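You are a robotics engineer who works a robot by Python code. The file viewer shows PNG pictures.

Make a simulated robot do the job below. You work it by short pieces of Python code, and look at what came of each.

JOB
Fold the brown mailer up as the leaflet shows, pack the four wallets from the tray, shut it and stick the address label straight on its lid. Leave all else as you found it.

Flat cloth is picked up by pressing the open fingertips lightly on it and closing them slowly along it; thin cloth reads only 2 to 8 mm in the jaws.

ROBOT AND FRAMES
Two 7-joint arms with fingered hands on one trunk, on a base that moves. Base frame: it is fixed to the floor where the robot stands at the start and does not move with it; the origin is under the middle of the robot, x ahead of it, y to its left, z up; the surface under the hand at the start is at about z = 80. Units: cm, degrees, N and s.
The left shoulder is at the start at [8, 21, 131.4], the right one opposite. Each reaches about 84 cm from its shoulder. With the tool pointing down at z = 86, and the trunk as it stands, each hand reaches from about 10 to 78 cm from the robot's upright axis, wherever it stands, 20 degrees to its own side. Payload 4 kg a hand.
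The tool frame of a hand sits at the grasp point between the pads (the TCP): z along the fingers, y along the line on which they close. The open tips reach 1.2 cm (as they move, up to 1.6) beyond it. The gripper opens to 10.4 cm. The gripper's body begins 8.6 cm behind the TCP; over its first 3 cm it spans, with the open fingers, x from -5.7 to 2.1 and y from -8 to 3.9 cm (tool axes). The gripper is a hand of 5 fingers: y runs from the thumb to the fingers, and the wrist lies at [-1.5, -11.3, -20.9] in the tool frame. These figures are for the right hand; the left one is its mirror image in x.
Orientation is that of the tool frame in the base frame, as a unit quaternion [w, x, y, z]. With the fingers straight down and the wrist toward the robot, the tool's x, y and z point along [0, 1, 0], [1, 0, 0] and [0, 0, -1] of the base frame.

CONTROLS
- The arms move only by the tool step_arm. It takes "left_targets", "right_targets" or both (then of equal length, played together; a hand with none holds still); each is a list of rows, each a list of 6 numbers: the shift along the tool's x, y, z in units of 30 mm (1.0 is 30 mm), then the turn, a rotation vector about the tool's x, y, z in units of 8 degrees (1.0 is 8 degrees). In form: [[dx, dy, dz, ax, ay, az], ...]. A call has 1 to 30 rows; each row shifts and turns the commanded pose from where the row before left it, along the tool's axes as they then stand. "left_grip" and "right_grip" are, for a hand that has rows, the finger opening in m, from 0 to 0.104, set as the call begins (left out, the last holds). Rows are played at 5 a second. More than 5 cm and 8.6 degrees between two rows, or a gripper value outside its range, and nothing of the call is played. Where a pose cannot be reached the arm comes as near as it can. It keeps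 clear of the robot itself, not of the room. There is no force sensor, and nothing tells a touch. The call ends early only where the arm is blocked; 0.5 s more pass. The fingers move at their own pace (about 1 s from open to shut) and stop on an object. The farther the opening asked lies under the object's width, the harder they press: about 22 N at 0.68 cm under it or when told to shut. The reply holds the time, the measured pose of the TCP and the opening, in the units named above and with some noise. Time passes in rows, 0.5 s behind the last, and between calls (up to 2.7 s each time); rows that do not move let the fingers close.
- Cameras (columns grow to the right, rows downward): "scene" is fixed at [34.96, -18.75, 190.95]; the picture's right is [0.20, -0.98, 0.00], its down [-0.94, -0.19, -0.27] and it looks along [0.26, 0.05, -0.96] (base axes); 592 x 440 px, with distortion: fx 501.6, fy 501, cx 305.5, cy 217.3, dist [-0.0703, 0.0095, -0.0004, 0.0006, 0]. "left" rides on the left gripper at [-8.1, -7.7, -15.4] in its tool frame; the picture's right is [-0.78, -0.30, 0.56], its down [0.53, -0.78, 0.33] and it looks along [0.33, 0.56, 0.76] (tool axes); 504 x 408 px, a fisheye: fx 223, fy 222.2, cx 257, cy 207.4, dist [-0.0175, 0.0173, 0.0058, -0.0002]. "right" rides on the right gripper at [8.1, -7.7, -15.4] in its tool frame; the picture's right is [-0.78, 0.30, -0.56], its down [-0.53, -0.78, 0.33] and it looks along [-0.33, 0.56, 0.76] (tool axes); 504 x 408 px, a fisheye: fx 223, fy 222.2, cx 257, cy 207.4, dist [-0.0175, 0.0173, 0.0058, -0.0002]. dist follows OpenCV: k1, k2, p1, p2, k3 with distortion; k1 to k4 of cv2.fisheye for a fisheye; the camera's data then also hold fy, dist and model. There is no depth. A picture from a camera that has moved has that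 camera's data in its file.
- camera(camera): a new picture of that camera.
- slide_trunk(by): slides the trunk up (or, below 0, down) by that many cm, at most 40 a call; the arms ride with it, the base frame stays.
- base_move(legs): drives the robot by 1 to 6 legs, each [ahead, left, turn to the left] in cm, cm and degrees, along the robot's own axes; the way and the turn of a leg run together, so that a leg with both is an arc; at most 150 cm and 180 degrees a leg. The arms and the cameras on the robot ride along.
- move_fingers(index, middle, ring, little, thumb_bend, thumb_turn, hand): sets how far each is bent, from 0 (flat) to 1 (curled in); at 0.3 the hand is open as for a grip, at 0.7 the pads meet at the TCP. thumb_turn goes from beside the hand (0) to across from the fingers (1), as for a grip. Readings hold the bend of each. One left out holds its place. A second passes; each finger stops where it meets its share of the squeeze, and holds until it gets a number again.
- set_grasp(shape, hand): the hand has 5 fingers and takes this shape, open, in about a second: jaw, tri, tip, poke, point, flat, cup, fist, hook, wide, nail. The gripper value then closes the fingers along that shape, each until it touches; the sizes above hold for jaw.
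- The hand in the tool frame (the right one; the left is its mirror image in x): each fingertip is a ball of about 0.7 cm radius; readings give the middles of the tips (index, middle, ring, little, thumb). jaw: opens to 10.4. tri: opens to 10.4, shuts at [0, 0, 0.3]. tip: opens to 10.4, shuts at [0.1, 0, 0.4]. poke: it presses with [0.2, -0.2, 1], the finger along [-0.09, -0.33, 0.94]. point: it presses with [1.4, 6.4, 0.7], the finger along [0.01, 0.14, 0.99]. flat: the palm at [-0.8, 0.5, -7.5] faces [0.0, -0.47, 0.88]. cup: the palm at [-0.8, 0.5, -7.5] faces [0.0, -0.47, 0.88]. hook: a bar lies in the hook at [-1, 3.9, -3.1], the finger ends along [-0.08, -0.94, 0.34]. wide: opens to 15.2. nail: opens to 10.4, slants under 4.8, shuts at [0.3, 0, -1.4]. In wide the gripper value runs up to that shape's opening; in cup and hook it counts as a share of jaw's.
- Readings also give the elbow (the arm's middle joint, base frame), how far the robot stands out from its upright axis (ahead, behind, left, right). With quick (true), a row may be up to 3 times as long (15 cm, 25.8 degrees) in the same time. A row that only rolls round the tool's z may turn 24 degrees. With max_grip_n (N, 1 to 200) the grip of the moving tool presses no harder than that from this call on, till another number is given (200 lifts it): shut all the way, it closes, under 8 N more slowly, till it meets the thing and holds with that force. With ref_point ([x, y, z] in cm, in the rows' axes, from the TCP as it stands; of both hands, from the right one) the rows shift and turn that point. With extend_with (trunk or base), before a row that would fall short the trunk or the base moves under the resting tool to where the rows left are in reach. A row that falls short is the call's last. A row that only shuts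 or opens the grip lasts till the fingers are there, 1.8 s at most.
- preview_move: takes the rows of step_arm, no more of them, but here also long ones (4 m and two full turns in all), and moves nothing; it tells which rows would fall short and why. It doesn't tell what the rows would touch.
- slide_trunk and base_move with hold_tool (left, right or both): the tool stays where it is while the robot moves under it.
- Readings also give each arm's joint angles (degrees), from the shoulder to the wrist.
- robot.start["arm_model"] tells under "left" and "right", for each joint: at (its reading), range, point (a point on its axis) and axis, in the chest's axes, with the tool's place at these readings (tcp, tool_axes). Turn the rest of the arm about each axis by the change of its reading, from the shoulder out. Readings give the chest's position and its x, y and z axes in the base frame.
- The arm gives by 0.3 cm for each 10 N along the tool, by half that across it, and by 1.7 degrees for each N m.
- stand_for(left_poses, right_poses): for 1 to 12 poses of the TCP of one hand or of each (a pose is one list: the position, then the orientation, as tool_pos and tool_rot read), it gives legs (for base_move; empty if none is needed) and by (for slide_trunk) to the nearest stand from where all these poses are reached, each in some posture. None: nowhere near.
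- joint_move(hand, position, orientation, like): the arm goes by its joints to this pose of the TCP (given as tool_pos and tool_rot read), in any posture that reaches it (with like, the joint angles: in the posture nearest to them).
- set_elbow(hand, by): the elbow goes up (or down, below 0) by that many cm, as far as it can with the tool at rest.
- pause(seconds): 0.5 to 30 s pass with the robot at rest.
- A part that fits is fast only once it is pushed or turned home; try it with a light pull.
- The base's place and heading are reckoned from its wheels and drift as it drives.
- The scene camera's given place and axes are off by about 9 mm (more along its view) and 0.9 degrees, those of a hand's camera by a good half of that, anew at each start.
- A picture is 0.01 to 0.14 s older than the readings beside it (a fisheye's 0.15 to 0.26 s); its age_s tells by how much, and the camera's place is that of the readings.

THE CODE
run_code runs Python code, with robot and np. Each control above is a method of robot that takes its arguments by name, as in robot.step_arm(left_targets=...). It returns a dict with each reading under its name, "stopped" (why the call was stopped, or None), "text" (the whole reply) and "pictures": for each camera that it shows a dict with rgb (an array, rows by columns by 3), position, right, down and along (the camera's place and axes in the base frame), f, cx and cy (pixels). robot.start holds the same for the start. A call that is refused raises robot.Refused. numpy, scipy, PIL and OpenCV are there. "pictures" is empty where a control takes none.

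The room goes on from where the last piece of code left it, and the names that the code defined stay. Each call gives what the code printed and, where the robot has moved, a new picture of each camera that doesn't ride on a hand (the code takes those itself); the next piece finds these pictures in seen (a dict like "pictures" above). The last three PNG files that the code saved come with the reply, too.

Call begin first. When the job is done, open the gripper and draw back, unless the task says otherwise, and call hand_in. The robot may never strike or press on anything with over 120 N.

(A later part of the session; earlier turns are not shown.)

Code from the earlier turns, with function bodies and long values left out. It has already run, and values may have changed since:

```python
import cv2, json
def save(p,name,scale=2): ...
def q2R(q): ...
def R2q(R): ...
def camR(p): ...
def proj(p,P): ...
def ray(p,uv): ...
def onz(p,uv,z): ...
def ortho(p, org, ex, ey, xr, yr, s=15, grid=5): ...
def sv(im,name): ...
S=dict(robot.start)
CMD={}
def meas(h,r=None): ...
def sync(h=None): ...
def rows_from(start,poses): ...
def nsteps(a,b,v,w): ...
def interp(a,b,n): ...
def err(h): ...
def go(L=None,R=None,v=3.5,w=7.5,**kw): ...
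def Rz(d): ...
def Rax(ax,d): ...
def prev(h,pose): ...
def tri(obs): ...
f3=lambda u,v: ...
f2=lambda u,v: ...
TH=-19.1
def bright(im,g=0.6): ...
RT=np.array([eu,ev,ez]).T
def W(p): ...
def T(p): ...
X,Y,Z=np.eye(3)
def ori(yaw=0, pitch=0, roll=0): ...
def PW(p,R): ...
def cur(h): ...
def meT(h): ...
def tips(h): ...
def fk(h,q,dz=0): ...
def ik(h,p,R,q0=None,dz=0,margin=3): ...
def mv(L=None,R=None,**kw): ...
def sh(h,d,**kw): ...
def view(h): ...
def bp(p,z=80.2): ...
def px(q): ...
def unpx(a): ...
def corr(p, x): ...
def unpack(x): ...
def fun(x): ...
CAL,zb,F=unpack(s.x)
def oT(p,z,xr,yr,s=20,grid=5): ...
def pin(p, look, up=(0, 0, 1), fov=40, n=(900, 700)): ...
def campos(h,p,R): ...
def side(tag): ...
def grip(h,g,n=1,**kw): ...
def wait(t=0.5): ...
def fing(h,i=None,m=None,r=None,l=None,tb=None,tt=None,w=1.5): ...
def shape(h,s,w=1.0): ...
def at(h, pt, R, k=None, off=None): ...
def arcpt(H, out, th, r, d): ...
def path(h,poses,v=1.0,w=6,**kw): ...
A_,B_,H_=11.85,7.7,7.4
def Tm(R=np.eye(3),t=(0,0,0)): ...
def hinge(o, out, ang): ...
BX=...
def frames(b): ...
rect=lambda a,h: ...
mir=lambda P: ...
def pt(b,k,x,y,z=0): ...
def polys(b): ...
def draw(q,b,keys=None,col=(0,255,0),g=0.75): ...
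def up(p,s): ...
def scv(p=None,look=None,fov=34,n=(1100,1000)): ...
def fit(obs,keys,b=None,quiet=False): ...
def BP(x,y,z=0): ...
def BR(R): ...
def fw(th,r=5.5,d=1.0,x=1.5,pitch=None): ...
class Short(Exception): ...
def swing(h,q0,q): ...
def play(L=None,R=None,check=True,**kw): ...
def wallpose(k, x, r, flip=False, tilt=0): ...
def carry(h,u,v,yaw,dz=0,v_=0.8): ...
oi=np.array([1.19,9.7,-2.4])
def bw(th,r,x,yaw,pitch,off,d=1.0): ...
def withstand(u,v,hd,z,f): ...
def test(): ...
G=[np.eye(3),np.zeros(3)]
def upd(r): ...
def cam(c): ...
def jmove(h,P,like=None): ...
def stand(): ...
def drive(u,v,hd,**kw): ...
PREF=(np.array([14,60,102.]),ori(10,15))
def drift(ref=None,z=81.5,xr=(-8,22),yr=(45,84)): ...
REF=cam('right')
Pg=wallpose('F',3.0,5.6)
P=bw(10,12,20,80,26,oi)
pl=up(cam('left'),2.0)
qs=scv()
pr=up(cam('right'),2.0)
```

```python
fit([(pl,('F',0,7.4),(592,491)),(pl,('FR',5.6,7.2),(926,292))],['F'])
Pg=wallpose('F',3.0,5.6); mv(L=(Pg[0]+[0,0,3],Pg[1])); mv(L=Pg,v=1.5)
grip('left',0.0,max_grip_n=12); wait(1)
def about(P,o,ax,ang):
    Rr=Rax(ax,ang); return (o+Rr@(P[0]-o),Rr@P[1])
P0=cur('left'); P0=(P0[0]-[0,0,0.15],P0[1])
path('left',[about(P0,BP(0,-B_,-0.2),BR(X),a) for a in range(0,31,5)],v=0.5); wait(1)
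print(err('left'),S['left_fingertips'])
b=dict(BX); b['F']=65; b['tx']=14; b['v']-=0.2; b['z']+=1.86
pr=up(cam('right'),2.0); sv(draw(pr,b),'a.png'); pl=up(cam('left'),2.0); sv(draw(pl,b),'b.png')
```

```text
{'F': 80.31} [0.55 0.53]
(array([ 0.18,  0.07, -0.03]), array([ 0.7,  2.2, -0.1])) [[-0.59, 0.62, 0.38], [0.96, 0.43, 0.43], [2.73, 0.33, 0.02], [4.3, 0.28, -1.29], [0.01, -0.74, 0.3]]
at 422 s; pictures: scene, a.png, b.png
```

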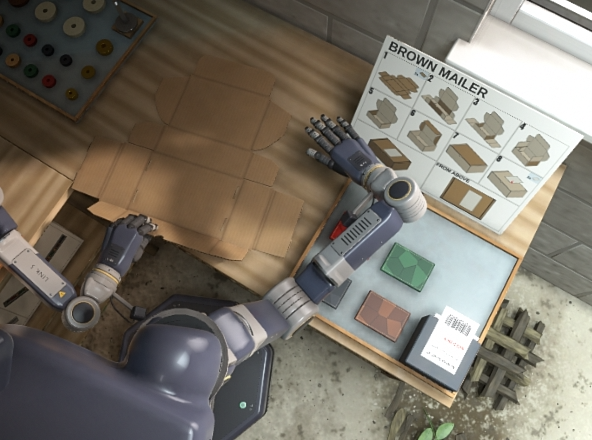

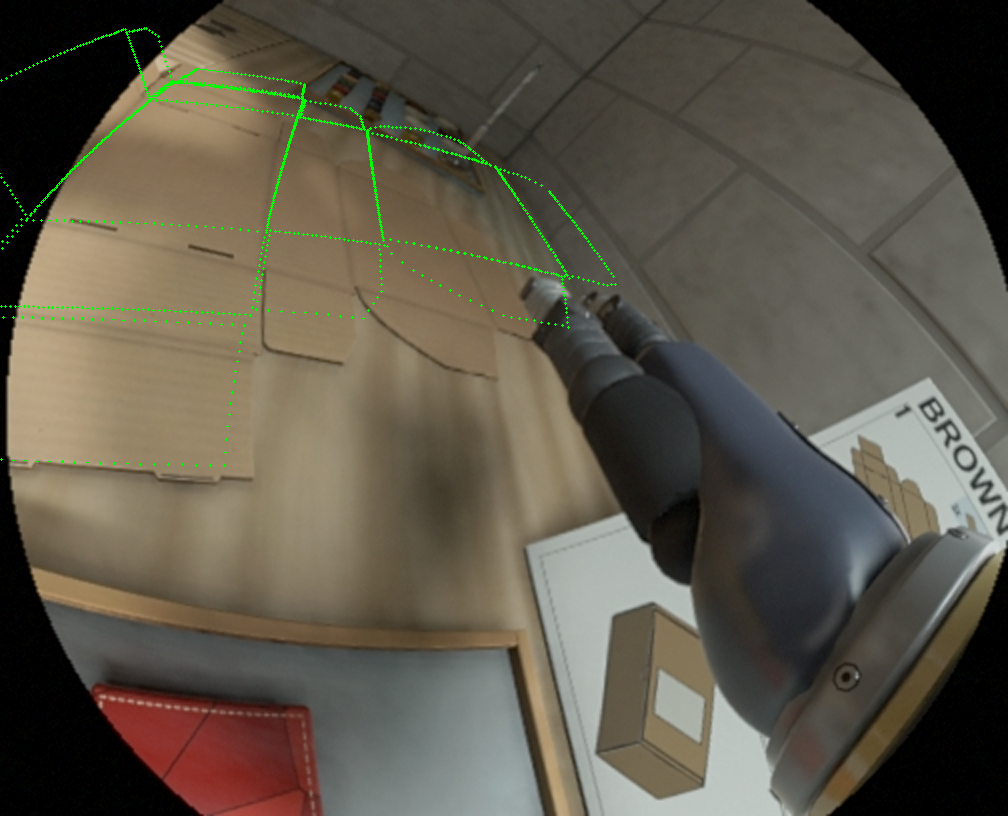

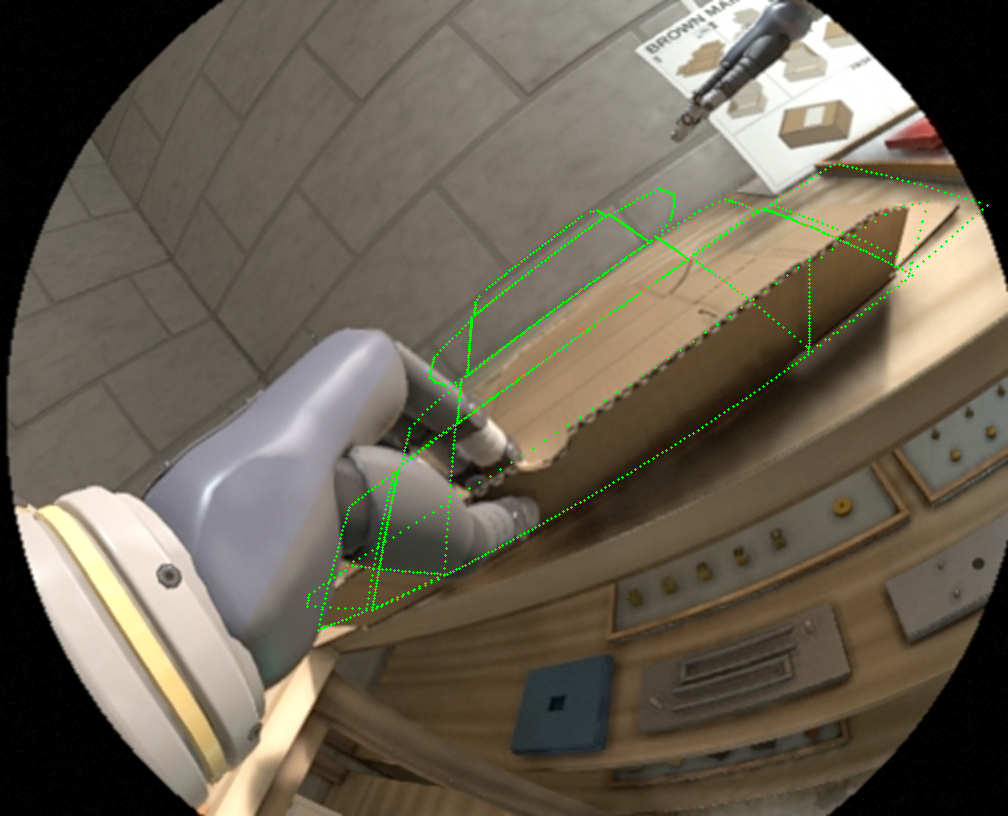

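```python
path('left',[about(P0,BP(0,-B_,-0.2),BR(X),a) for a in range(25,-1,-5)],v=0.7); wait(0.5)
o=BP(0,36.5,-0.2)
P1=cur('left')
def liftpose(a):
    c=BP(0,-B_,0); c2=about((c,np.eye(3)),o,BR(X),-a)[0]
    return about((P1[0]+c2-c,P1[1]),c2,BR(X),-a*0.6)
path('left',[liftpose(a) for a in range(0,19,3)],v=1.2); wait(1)
print(err('left'),cur('left')[0],S['left_fingertips'])
pr=up(cam('right'),2.0); sv(pr['rgb'],'a.png'); pl=up(cam('left'),2.0); sv(pl['rgb'],'b.png'); qs=scv(); sv(qs['rgb'],'c.png')
```

```text
(array([ 0.83, -0.17, -0.32]), array([0.8, 1.9, 0.2])) [-37.97122239  49.86271652  99.1532743 ] [[-0.59, 0.62, 0.38], [1.08, 0.53, 0.45], [2.81, 0.33, -0.02], [4.18, 0.27, -1.3], [-0.04, -0.78, 0.3]]
at 428 s; pictures: scene, a.png, b.png, c.png
```

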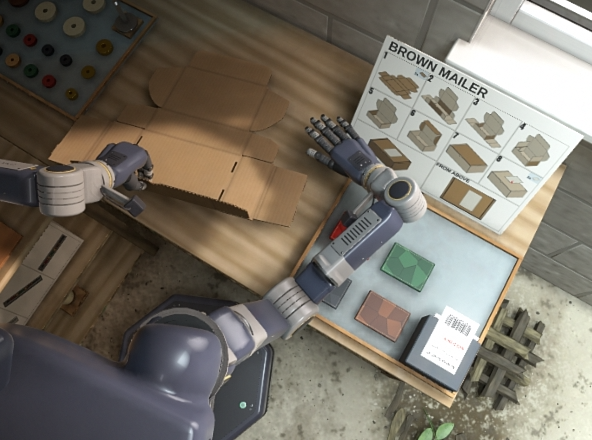

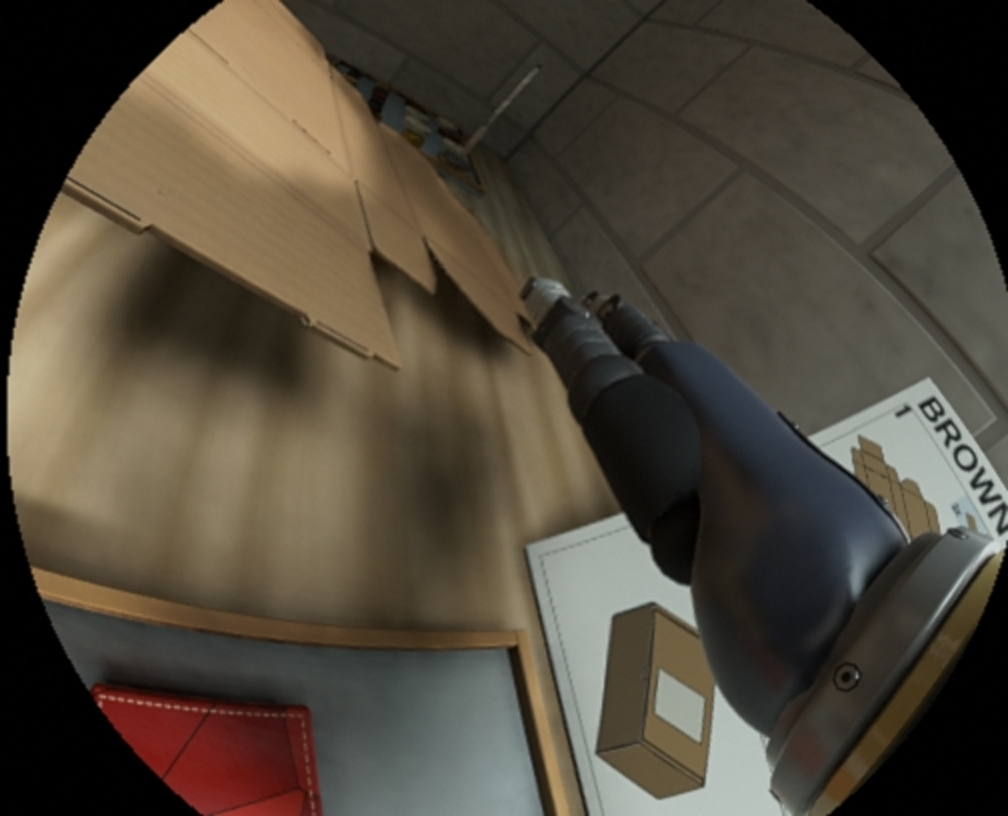

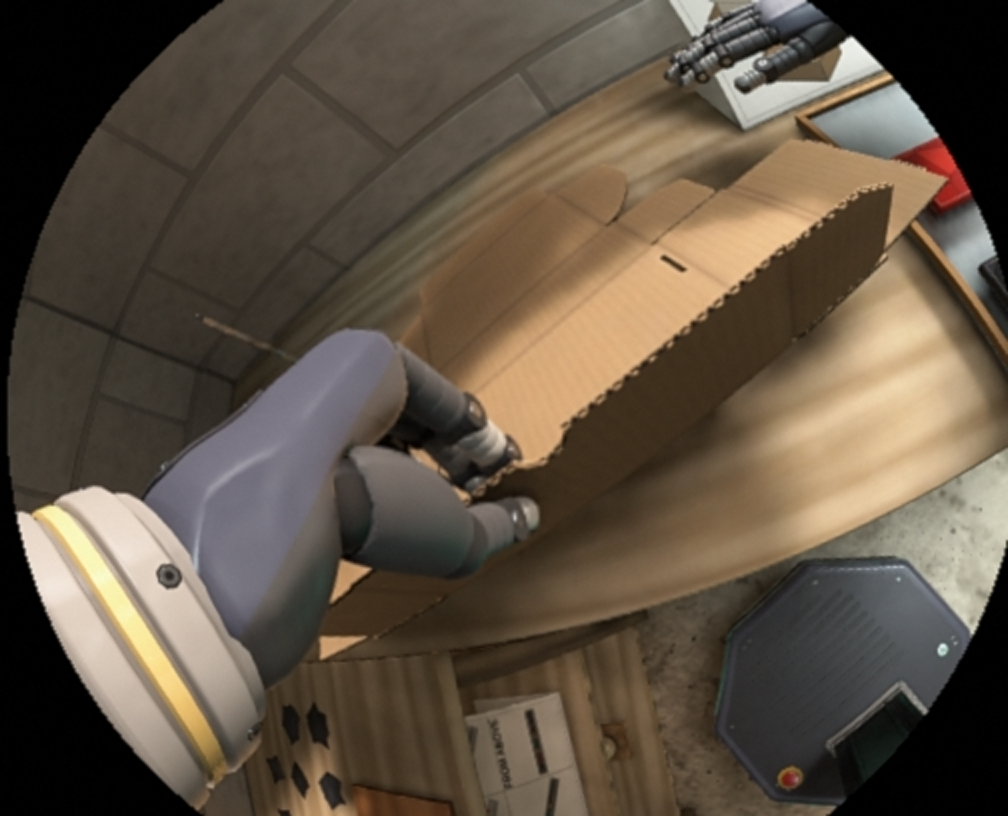

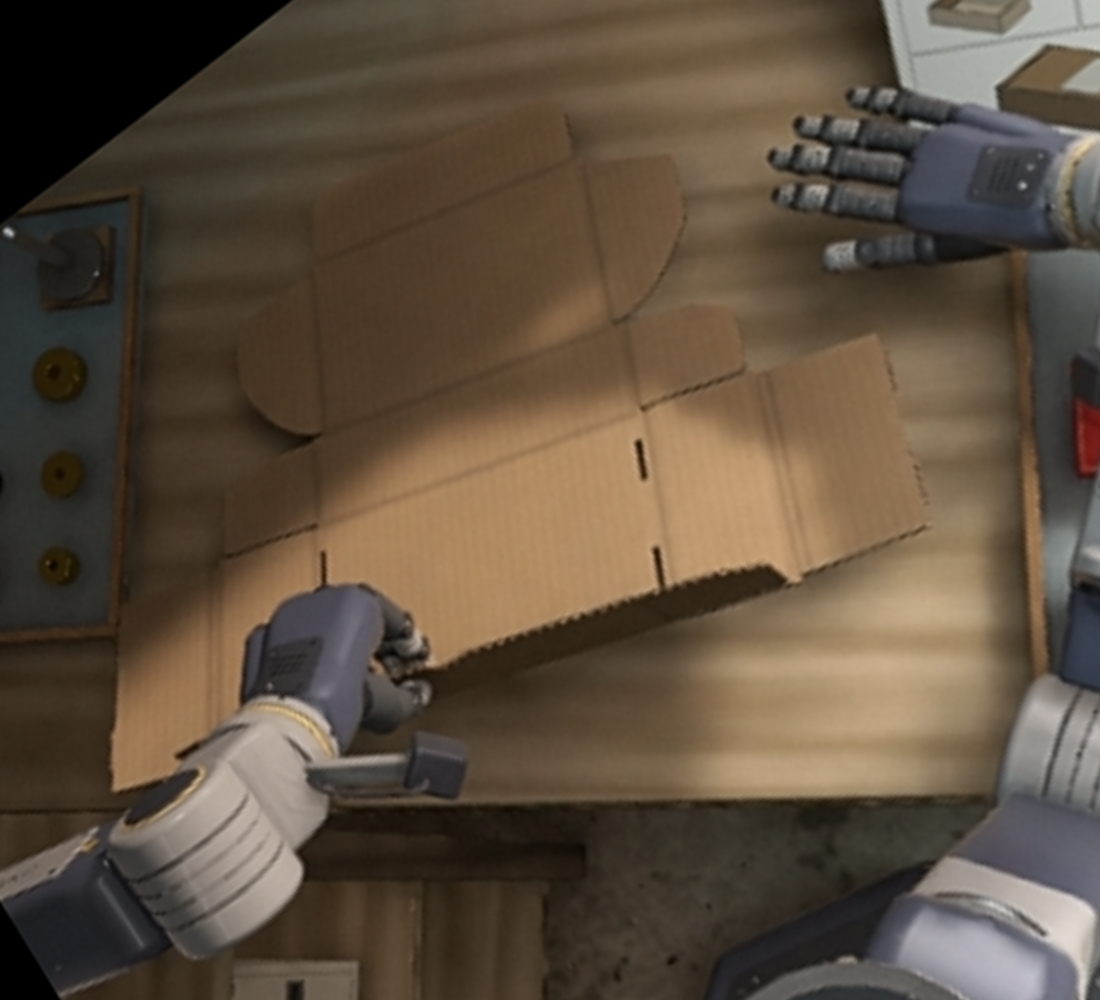

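```python
b=dict(BX); b.update(tx=-22,z=90,B=5,lid=5,tuck=2,yaw=13)
fit([(qs,('lid',10.8,14.95),(574,163)),(qs,('lid',-10.8,14.95),(313,268)),(qs,('lid',10.8,0),(614,321)),(qs,('lid',-10.8,0),(324,434)),(qs,('floor',A_,B_),(641,410)),(qs,('floor',-A_,B_),(317,526)),(qs,('SR2',7.15,7.15),(927,528)),(qs,('SR2',-7.15,7.15),(877,336)),(qs,('SL2',-7.15,7.15),(113,790)),
(pl,('F',0,7.4),(545,449)),(pl,('SR2',7.15,7.15),(948,178)),(pl,('SR2',-7.15,7.15),(797,139)),(pl,('floor',A_,B_),(654,244)),(pl,('lid',10.8,0),(604,224)),(pl,('lid',10.8,14.95),(548,193)),
(pr,('SR2',-7.15,7.15),(399,366)),(pr,('floor',A_,B_),(357,181)),(pr,('lid',10.8,0),(426,237))],['u','v','z','yaw','tx','ty','F','B','lid','SR','SL'],b)
for k,x,y in [('B',11.6,0),('B',11.6,5),('lid',10.8,0),('lid',10.8,5),('lid',10.8,10),('lid',10.8,15),('tuck',0,6.5),('BR',-3,7.2),('DR',-11.8,6.3),('DR',-6.8,6.3),('SR2',-7,7)]: print(k,x,y,pt(b,k,x,y).round(1))
sv(draw(pr,b),'a.png')
```

```text
{'u': -37.19, 'v': 57.98, 'z': 90.72, 'yaw': 14.71, 'tx': -20.03, 'ty': -0.51, 'F': 71.74, 'B': 3.13, 'lid': 0.63, 'SR': -1.49, 'SL': 1.86} [0.78 0.11 0.24 0.01 0.19 0.23 0.31 0.32 0.13 0.3  0.15 0.5  0.11 0.23
 0.46 0.2  0.31 0.58]
B 11.6 0 [-27.8  68.   88.2]
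B 11.6 5 [-29.   72.6  86.7]
lid 10.8 0 [-30.4  74.6  86. ]
lid 10.8 5 [-31.6  79.2  84.6]
lid 10.8 10 [-32.8  83.9  83.2]
lid 10.8 15 [-34.1  88.5  81.8]
tuck 0 6.5 [-46.1  91.8  80.1]
BR -3 7.2 [-21.6  72.6  87.4]
DR -11.8 6.3 [-27.2  87.2  82.8]
DR -6.8 6.3 [-26.   82.5  84.2]
SR2 -7 7 [-12.8  71.1  88.2]
at 428 s; pictures: a.png
```

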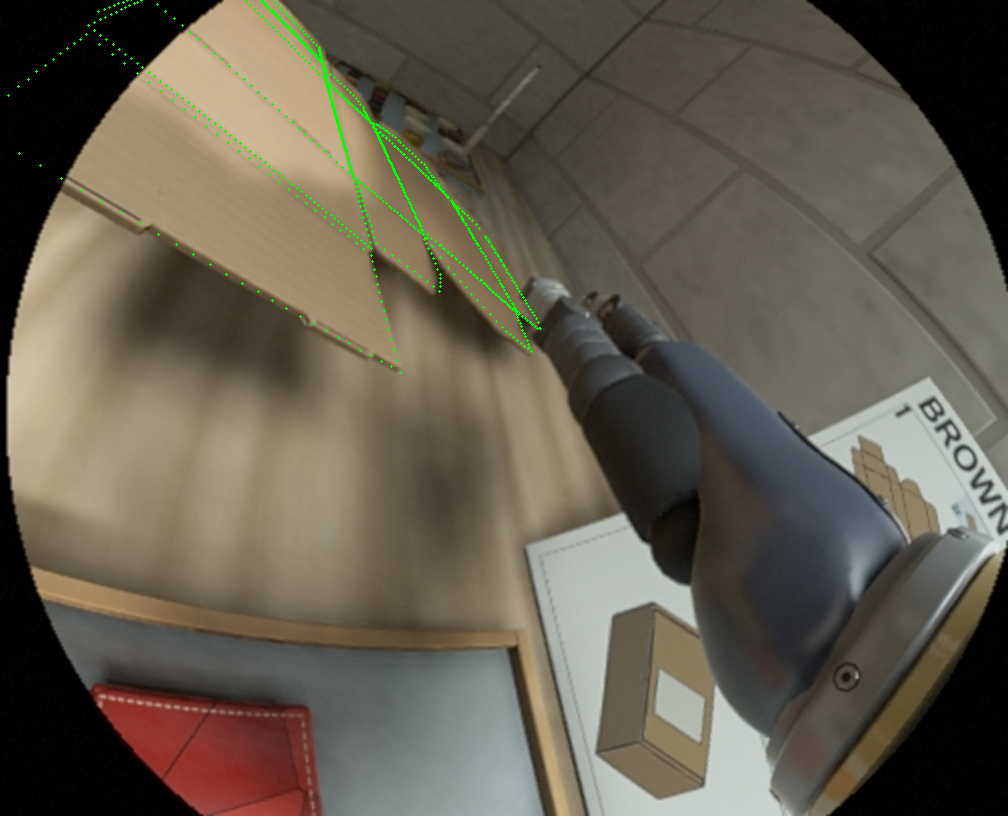

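```python
shape('right','jaw',0.5); grip('right',0.0); wait(1.5)
c=pt(b,'SR2',-7.3,3.5); print(c)
nb=Rz(b['yaw'])@Y
Rp=ori(75,0)
mv(R=(c+nb*3+[0,0,6],Rp)); mv(R=(c+nb*3+[0,0,-1.8],Rp),v=2)
PL0=meT('left'); PLc=cur('left'); PR0=(c+nb*1.5+[0,0,-1.8],Rp); mv(R=PR0,v=1)
o=PL0[0]
Ls=[PW(*about(PLc,o,Z,-a*0.7)) for a in np.arange(1,20)]; Rs=[PW(*about(PR0,o,Z,-a)) for a in np.arange(1,20)]
play(Ls,Rs); wait()
b2=dict(b); c2=about((np.array([b['u'],b['v'],b['z']]),np.eye(3)),o,Z,-19)[0]; b2.update(u=c2[0],v=c2[1],yaw=b['yaw']-19)
pr=up(cam('right'),2.0); sv(draw(pr,b2),'a.png'); pl=up(cam('left'),2.0); sv(draw(pl,b2),'b.png'); qs=scv(); sv(draw(qs,b2),'c.png')
```

```text
[-16.22479572  70.54186492  88.13203891]
at 444 s; pictures: scene, a.png, b.png, c.png
```

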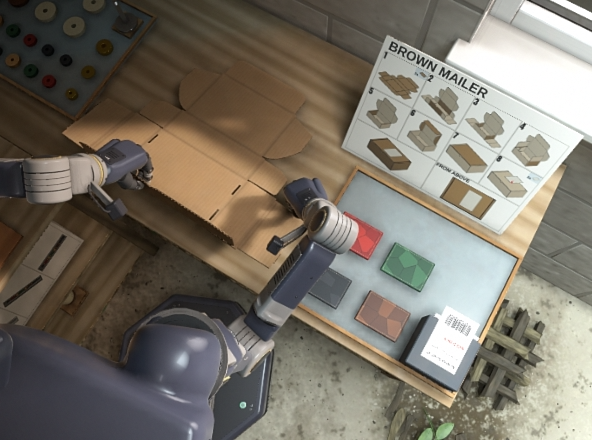

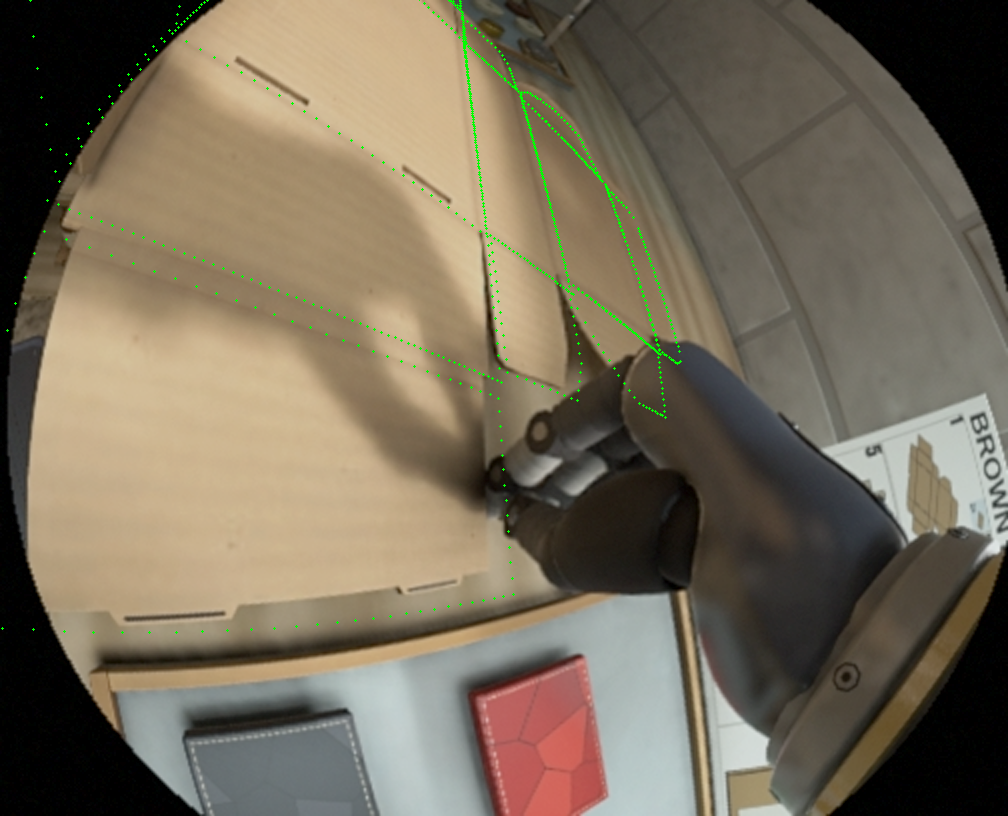

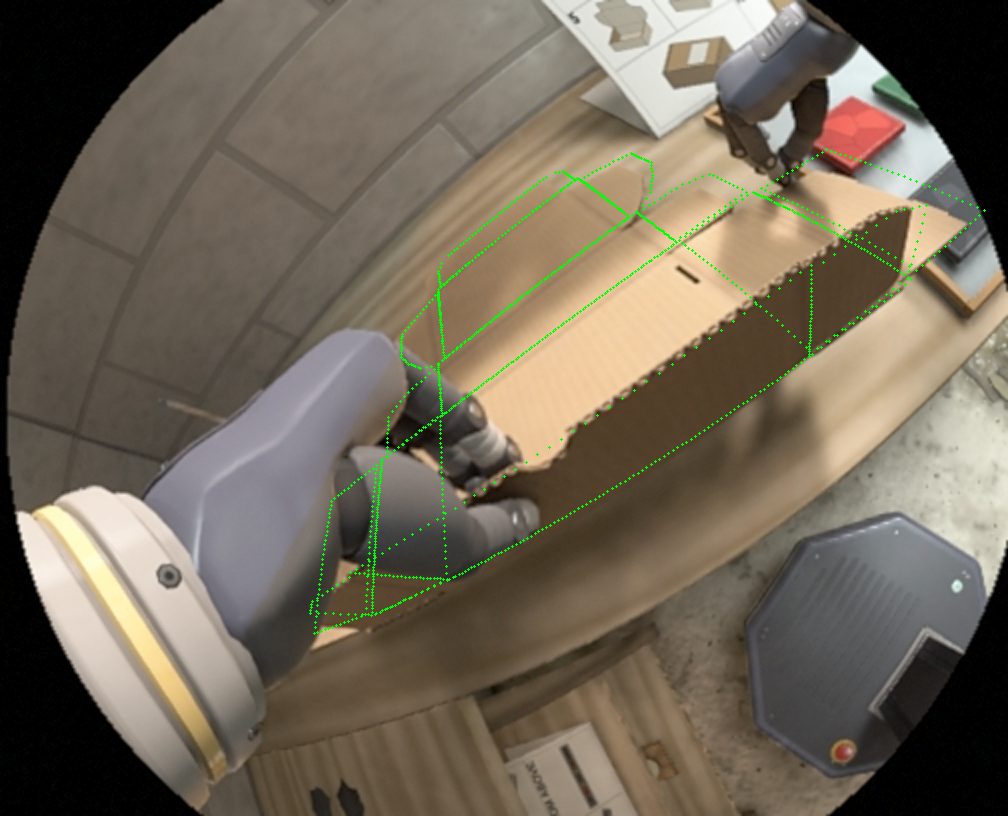

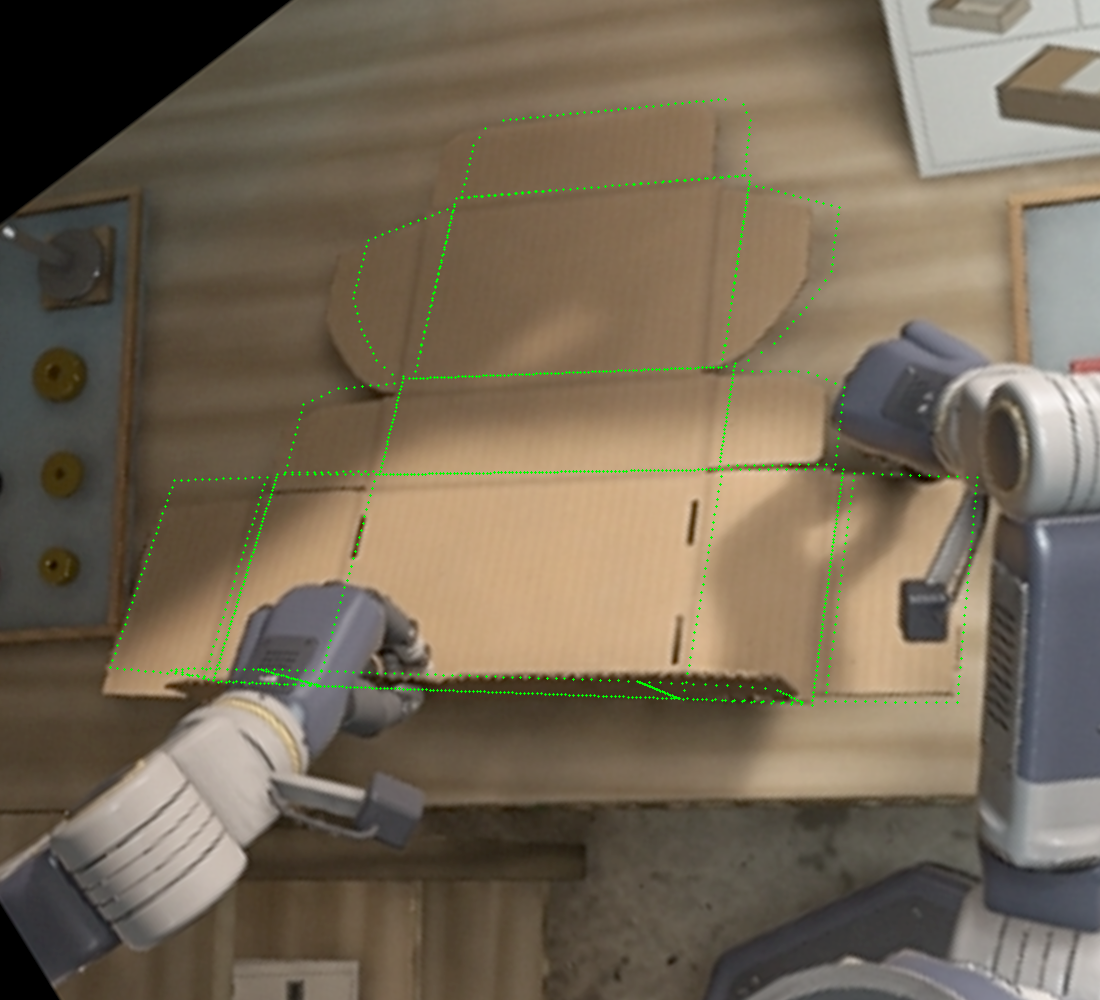

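```python
sh('right',[1,3,0],v=1.5); sh('right',[3,3,8]); shape('right','flat',2); 
mv(R=at('right',[-14,73.5,92],ori(85,20),off=oi))
wait(); print(S['right_joint angles'],T(S['right_elbow']),S['right_fingertips'])
pr=up(cam('right'),2.0); sv(draw(pr,b2),'a.png'); qs=scv(); sv(draw(qs,b2),'c.png')
```

```text
[51.2, 42.5, -7.4, 52.5, 61.9, -106.6, -95.5] [ 1.66617682 46.07254979 97.69      ] [[1.22, 9.62, -2.46], [-1.19, 10.6, -1.95], [-3.18, 9.51, -2.05], [-5.47, 7.5, -3.62], [3.99, 5.71, -4.67]]
at 451 s; pictures: scene, a.png, c.png
```

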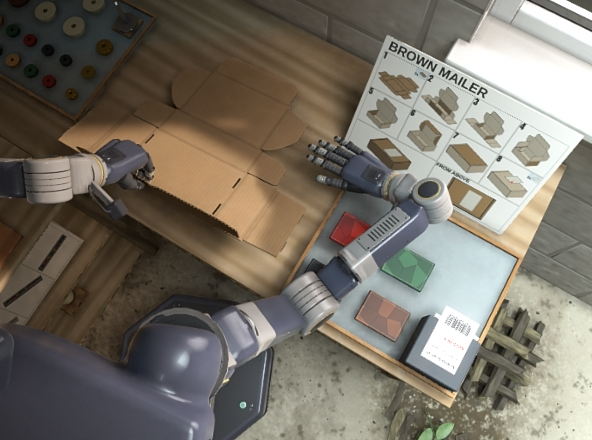

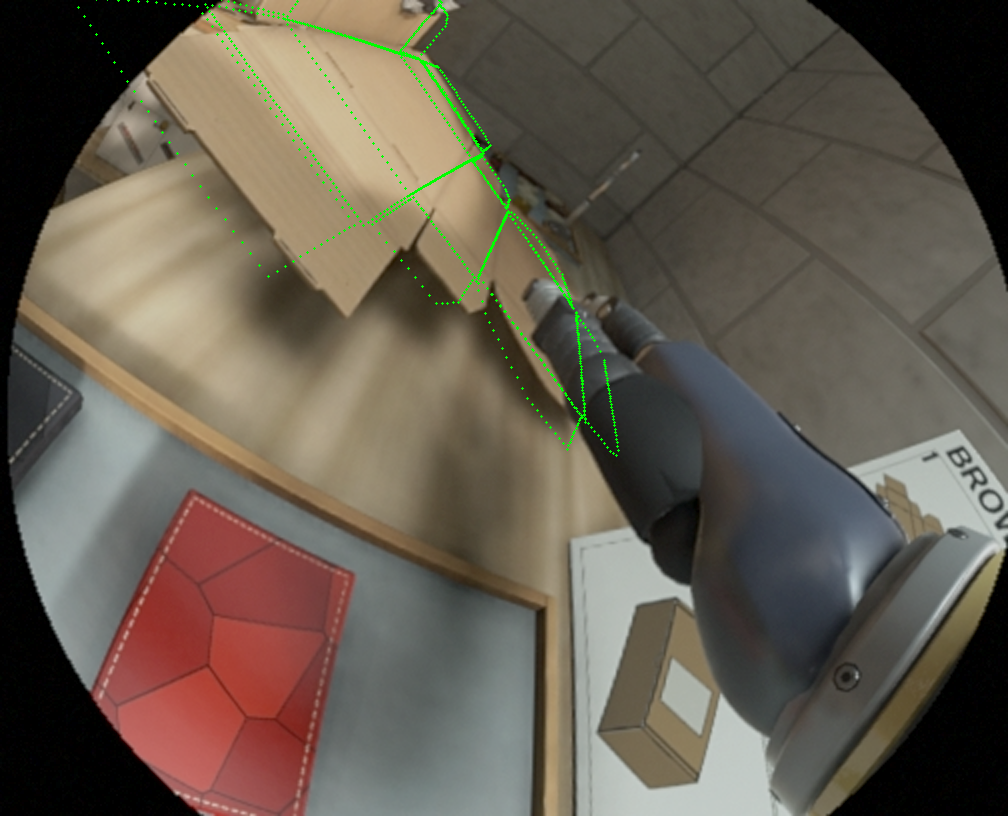

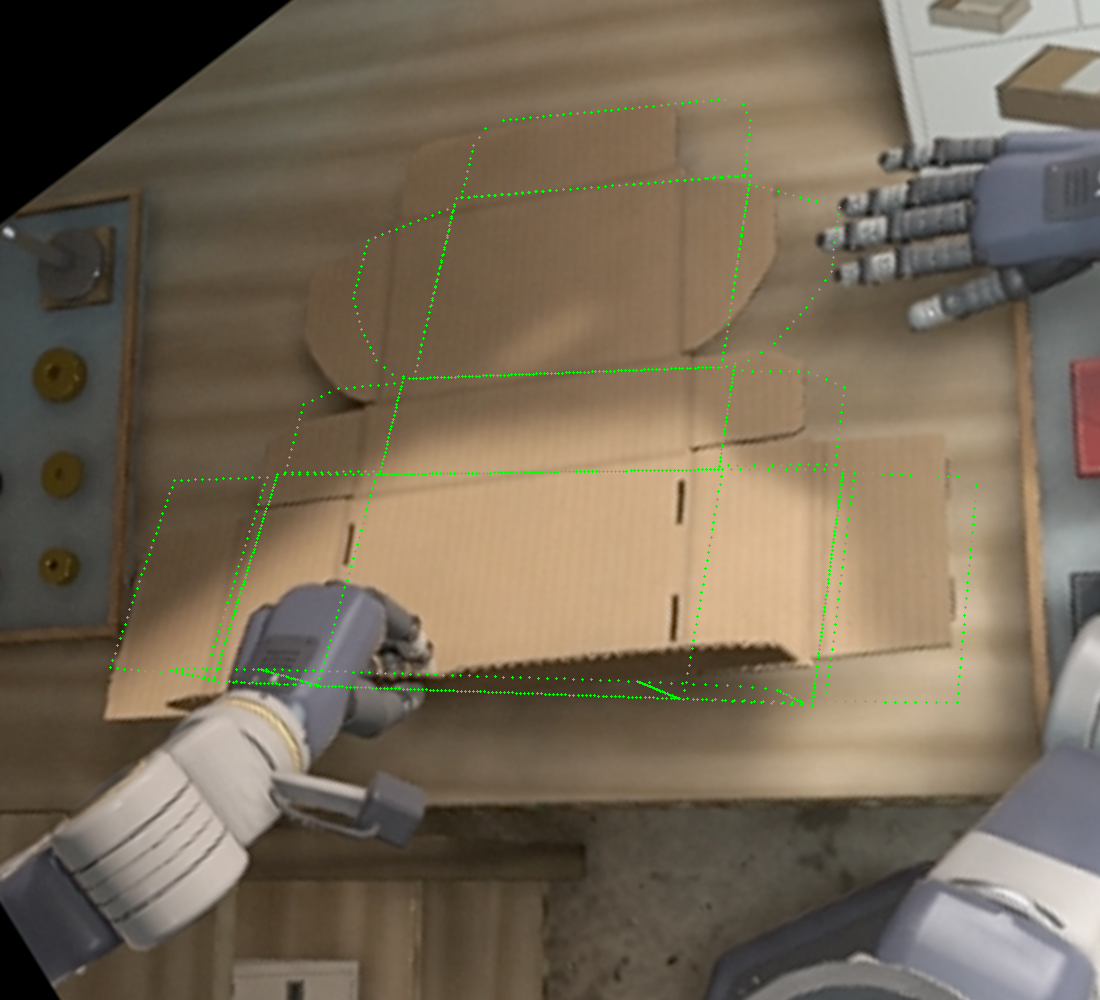

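```python
PLc=cur('left'); mv(L=about(PLc,meT('left')[0],Z,-6),w=1); wait(2)
pr=up(cam('right'),2.0); sv(draw(pr,b2),'a.png'); qs=scv(); sv(draw(qs,b2),'c.png'); pl=up(cam('left'),2.0); sv(draw(pl,b2),'b.png')
```

```text
at 455 s; pictures: scene, a.png, c.png, b.png
```

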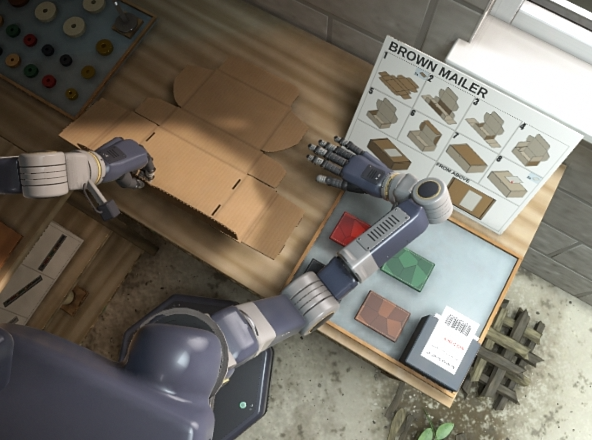

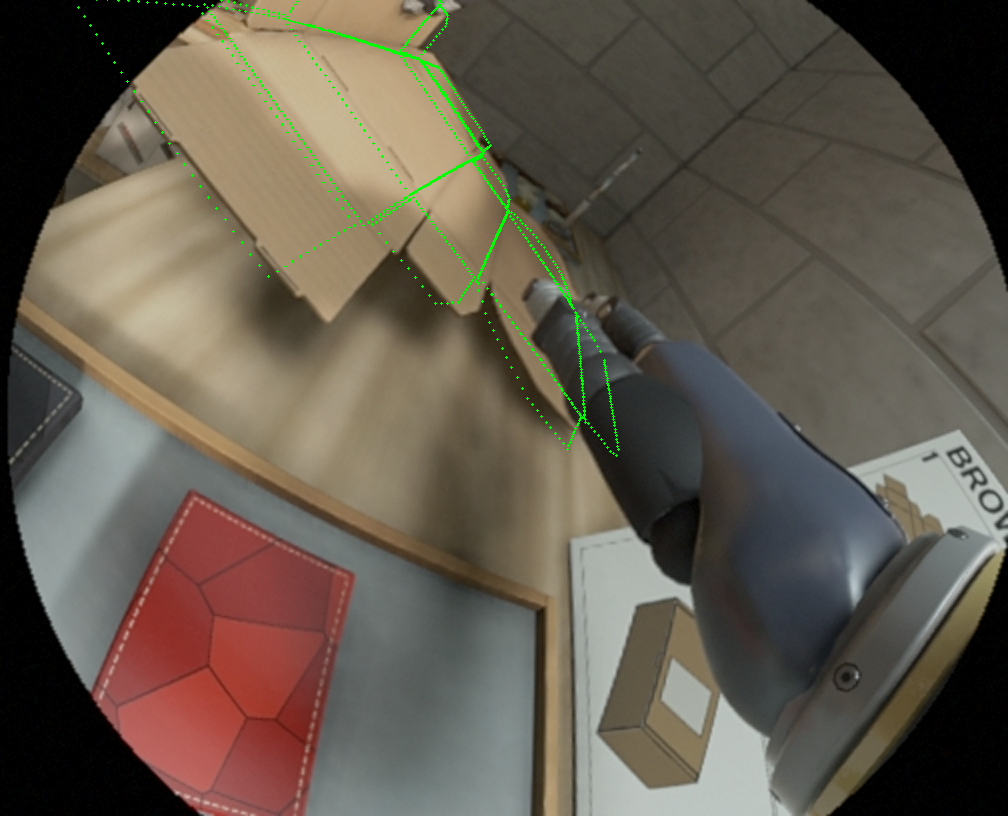

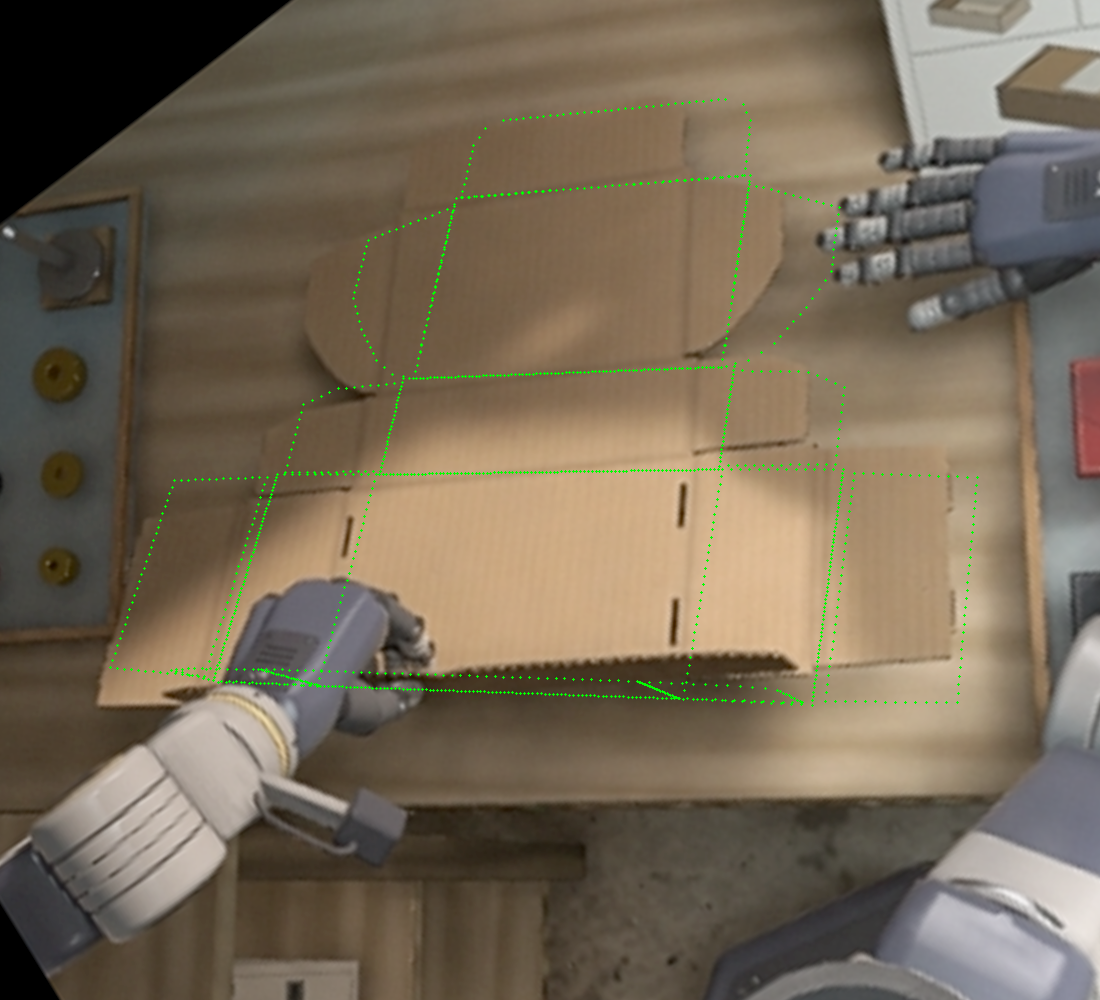

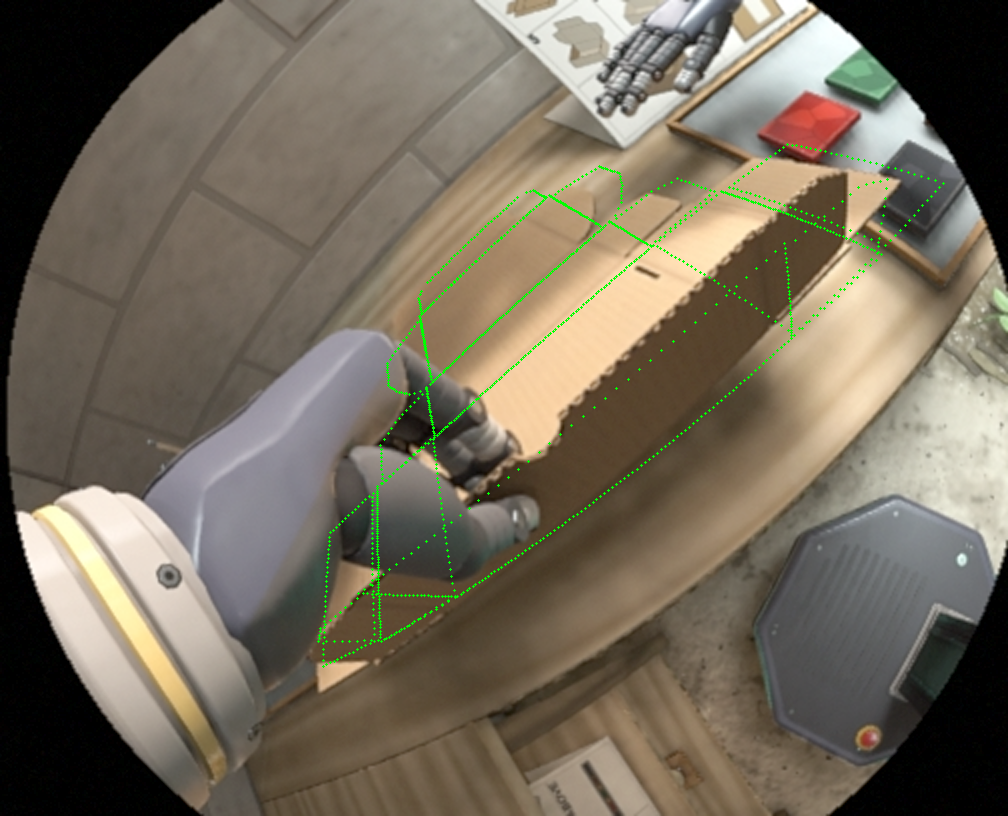

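```python
b=dict(b2)
fit([(qs,('lid',10.8,14.95),(690,176)),(qs,('lid',10.8,0),(688,356)),(qs,('lid',-10.8,0),(377,394)),(qs,('floor',A_,B_),(693,453)),(qs,('floor',-A_,B_),(349,488)),(qs,('SR2',7.15,7.15),(949,657)),(qs,('SR2',-7.15,7.15),(948,450)),(qs,('SL2',-7.15,7.15),(99,706)),
(pl,('F',0,7.4),(541,439)),(pl,('SR2',7.15,7.15),(899,181)),(pl,('floor',A_,B_),(627,256)),(pl,('lid',10.8,0),(580,241)),
(pr,('SR2',-7.15,7.15),(329,321)),(pr,('SR2',7.15,7.15),(133,82)),(pr,('floor',A_,B_),(428,214)),(pr,('lid',10.8,0),(490,284))],['u','v','z','yaw','tx','ty','F','B','lid','SR','SL'],b)
for k,x,y in [('B',11.6,0),('lid',10.8,0),('lid',10.8,5),('lid',10.8,10),('lid',10.8,15),('tuck',0,6.5),('BR',-3,7.2),('DR',-11.8,6.3),('DR',-6.8,6.3),('SR2',-7,7)]: print(k,x,y,pt(b,k,x,y).round(1))
Rf=ori(86,22)
c=pt(b,'lid',8.5,0.3)
Pa=at('right',[-14.5,c[1]-0.5,83.5],Rf,off=oi); Pb=at('right',[-17,c[1]-0.3,81.7],Rf,off=oi); Pc=at('right',[c[0],c[1],81.5],Rf,off=oi)
for P in (Pa,Pb,Pc): print(campos('right',*P)[0].round(1),(P[0]+P[1]@[-1.5,-11.3,-20.9]).round(1),(P[0]+P[1]@[0,-4,-9.5]).round(1),ik('right',*P)[1])
mv(R=Pa,v=2); mv(R=Pb,v=1.5); wait()
pr=up(cam('right'),2.0); sv(draw(pr,b),'a.png'); print(err('right'),T(S['right_elbow']))
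```

```text
{'u': -36.01, 'v': 57.7, 'z': 90.51, 'yaw': 2.17, 'tx': -21.79, 'ty': 1.77, 'F': 68.8, 'B': 3.97, 'lid': -0.81, 'SR': -4.69, 'SL': -1.4} [0.31 0.3  0.1  0.21 0.02 0.24 0.43 0.07 0.19 0.24 0.17 0.61 0.42 0.97
 0.26 0.19]
B 11.6 0 [-24.7  65.2  87.3]
lid 10.8 0 [-25.7  72.2  85.1]
lid 10.8 5 [-25.9  76.9  83.5]
lid 10.8 10 [-26.1  81.6  81.9]
lid 10.8 15 [-26.3  86.4  80.3]
tuck 0 6.5 [-37.3  92.3  78.8]
BR -3 7.2 [-17.6  68.2  86.2]
DR -11.8 6.3 [-19.8  83.5  81.1]
DR -6.8 6.3 [-19.7  78.8  82.7]
SR2 -7 7 [-9.4 64.4 86. ]
[ 6.  63.5 89. ] [12.  72.7 92.8] [ 0.9 72.  85. ] 0.0004497616995404525
[ 3.5 63.7 87.2] [ 9.5 72.9 91. ] [-1.6 72.2 83.2] 0.0005041349620811356
[-7.6 64.  87. ] [-1.5 73.2 90.8] [-12.6  72.5  83. ] 0.00026726052800113523
(array([-0.06, -0.22, -0.2 ]), array([ 0.2, -0.2, -0.2])) [-3.40596719e-02  4.49579216e+01  9.64100000e+01]
at 458 s; pictures: scene, a.png
```

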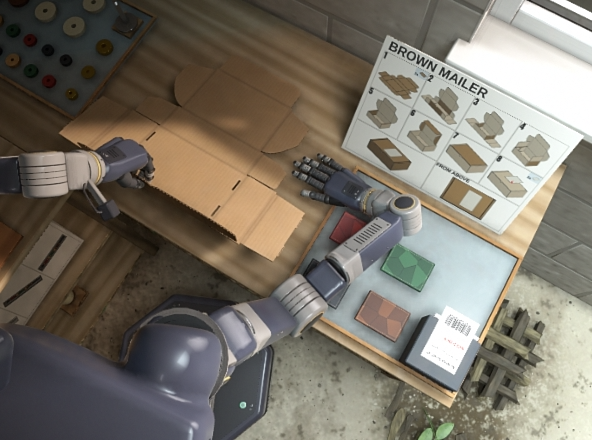

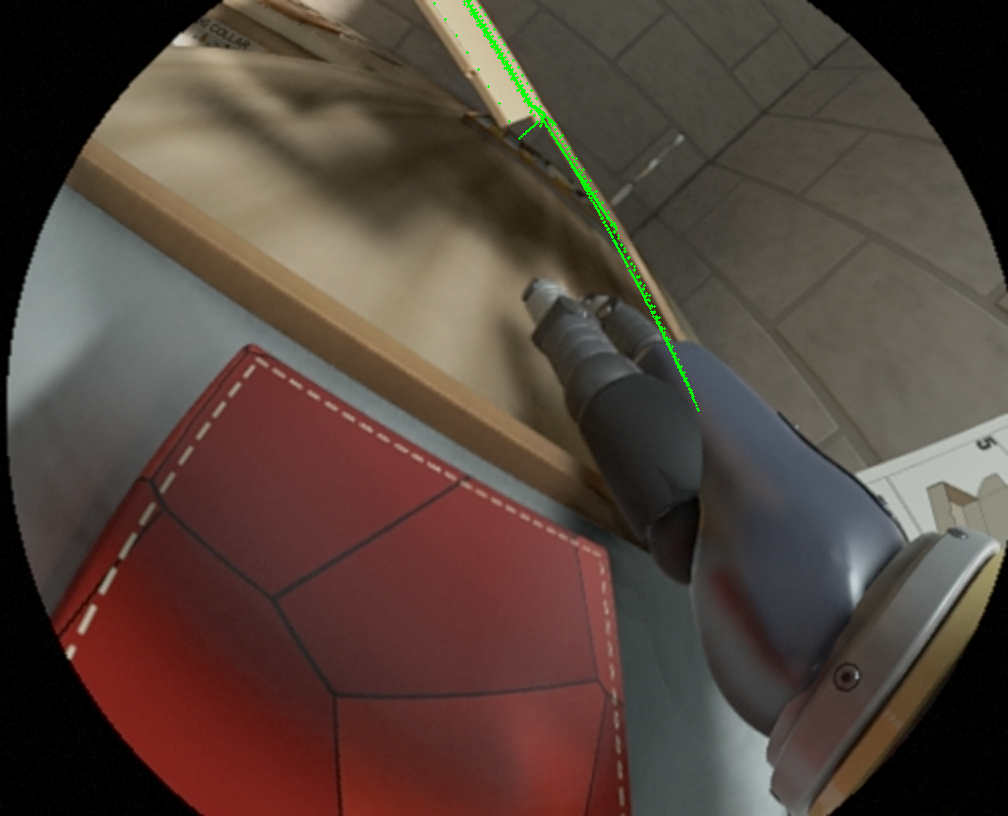

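```python
sh('left',[0,0.5,2.5],v=1)
Pc=at('right',[-26.3,71.8,81.6],Rf,off=oi); mv(R=Pc,v=1); wait()
pr=up(cam('right'),2.0); sv(pr['rgb'],'a.png'); print(err('right'))
sh('right',[0,0,1.5],v=1)
# lower the front
p,R=meT('left'); print(p,cur('left'))
Rl=Rz(-7)@ori(0,12)
mv(L=([cur('left')[0][0],47.2,88.0],Rl),v=1,w=2); wait()
mv(L=([cur('left')[0][0],47.0,85.7],Rl),v=0.7); wait(); print(err('left'))
pr=up(cam('right'),2.0); sv(pr['rgb'],'b.png'); qs=scv(); sv(qs['rgb'],'c.png')
```

```text
(array([ 0.16, -0.21, -0.16]), array([ 0.2, -0.2, -0.2]))
[-38.52841198  51.29698775 101.39      ] (array([-38.24201056,  50.3303837 , 101.6532743 ]), array([[-9.80546207e-01,  1.96251598e-01, -3.80248826e-03],
       [ 1.96288433e-01,  9.80362204e-01, -1.89950847e-02],
       [-4.55403335e-11, -1.93719433e-02, -9.99812346e-01]]))
(array([ 0.43, -0.09, -0.14]), array([ 0.5,  2.5, -0.1]))
at 468 s; pictures: scene, a.png, b.png, c.png
```

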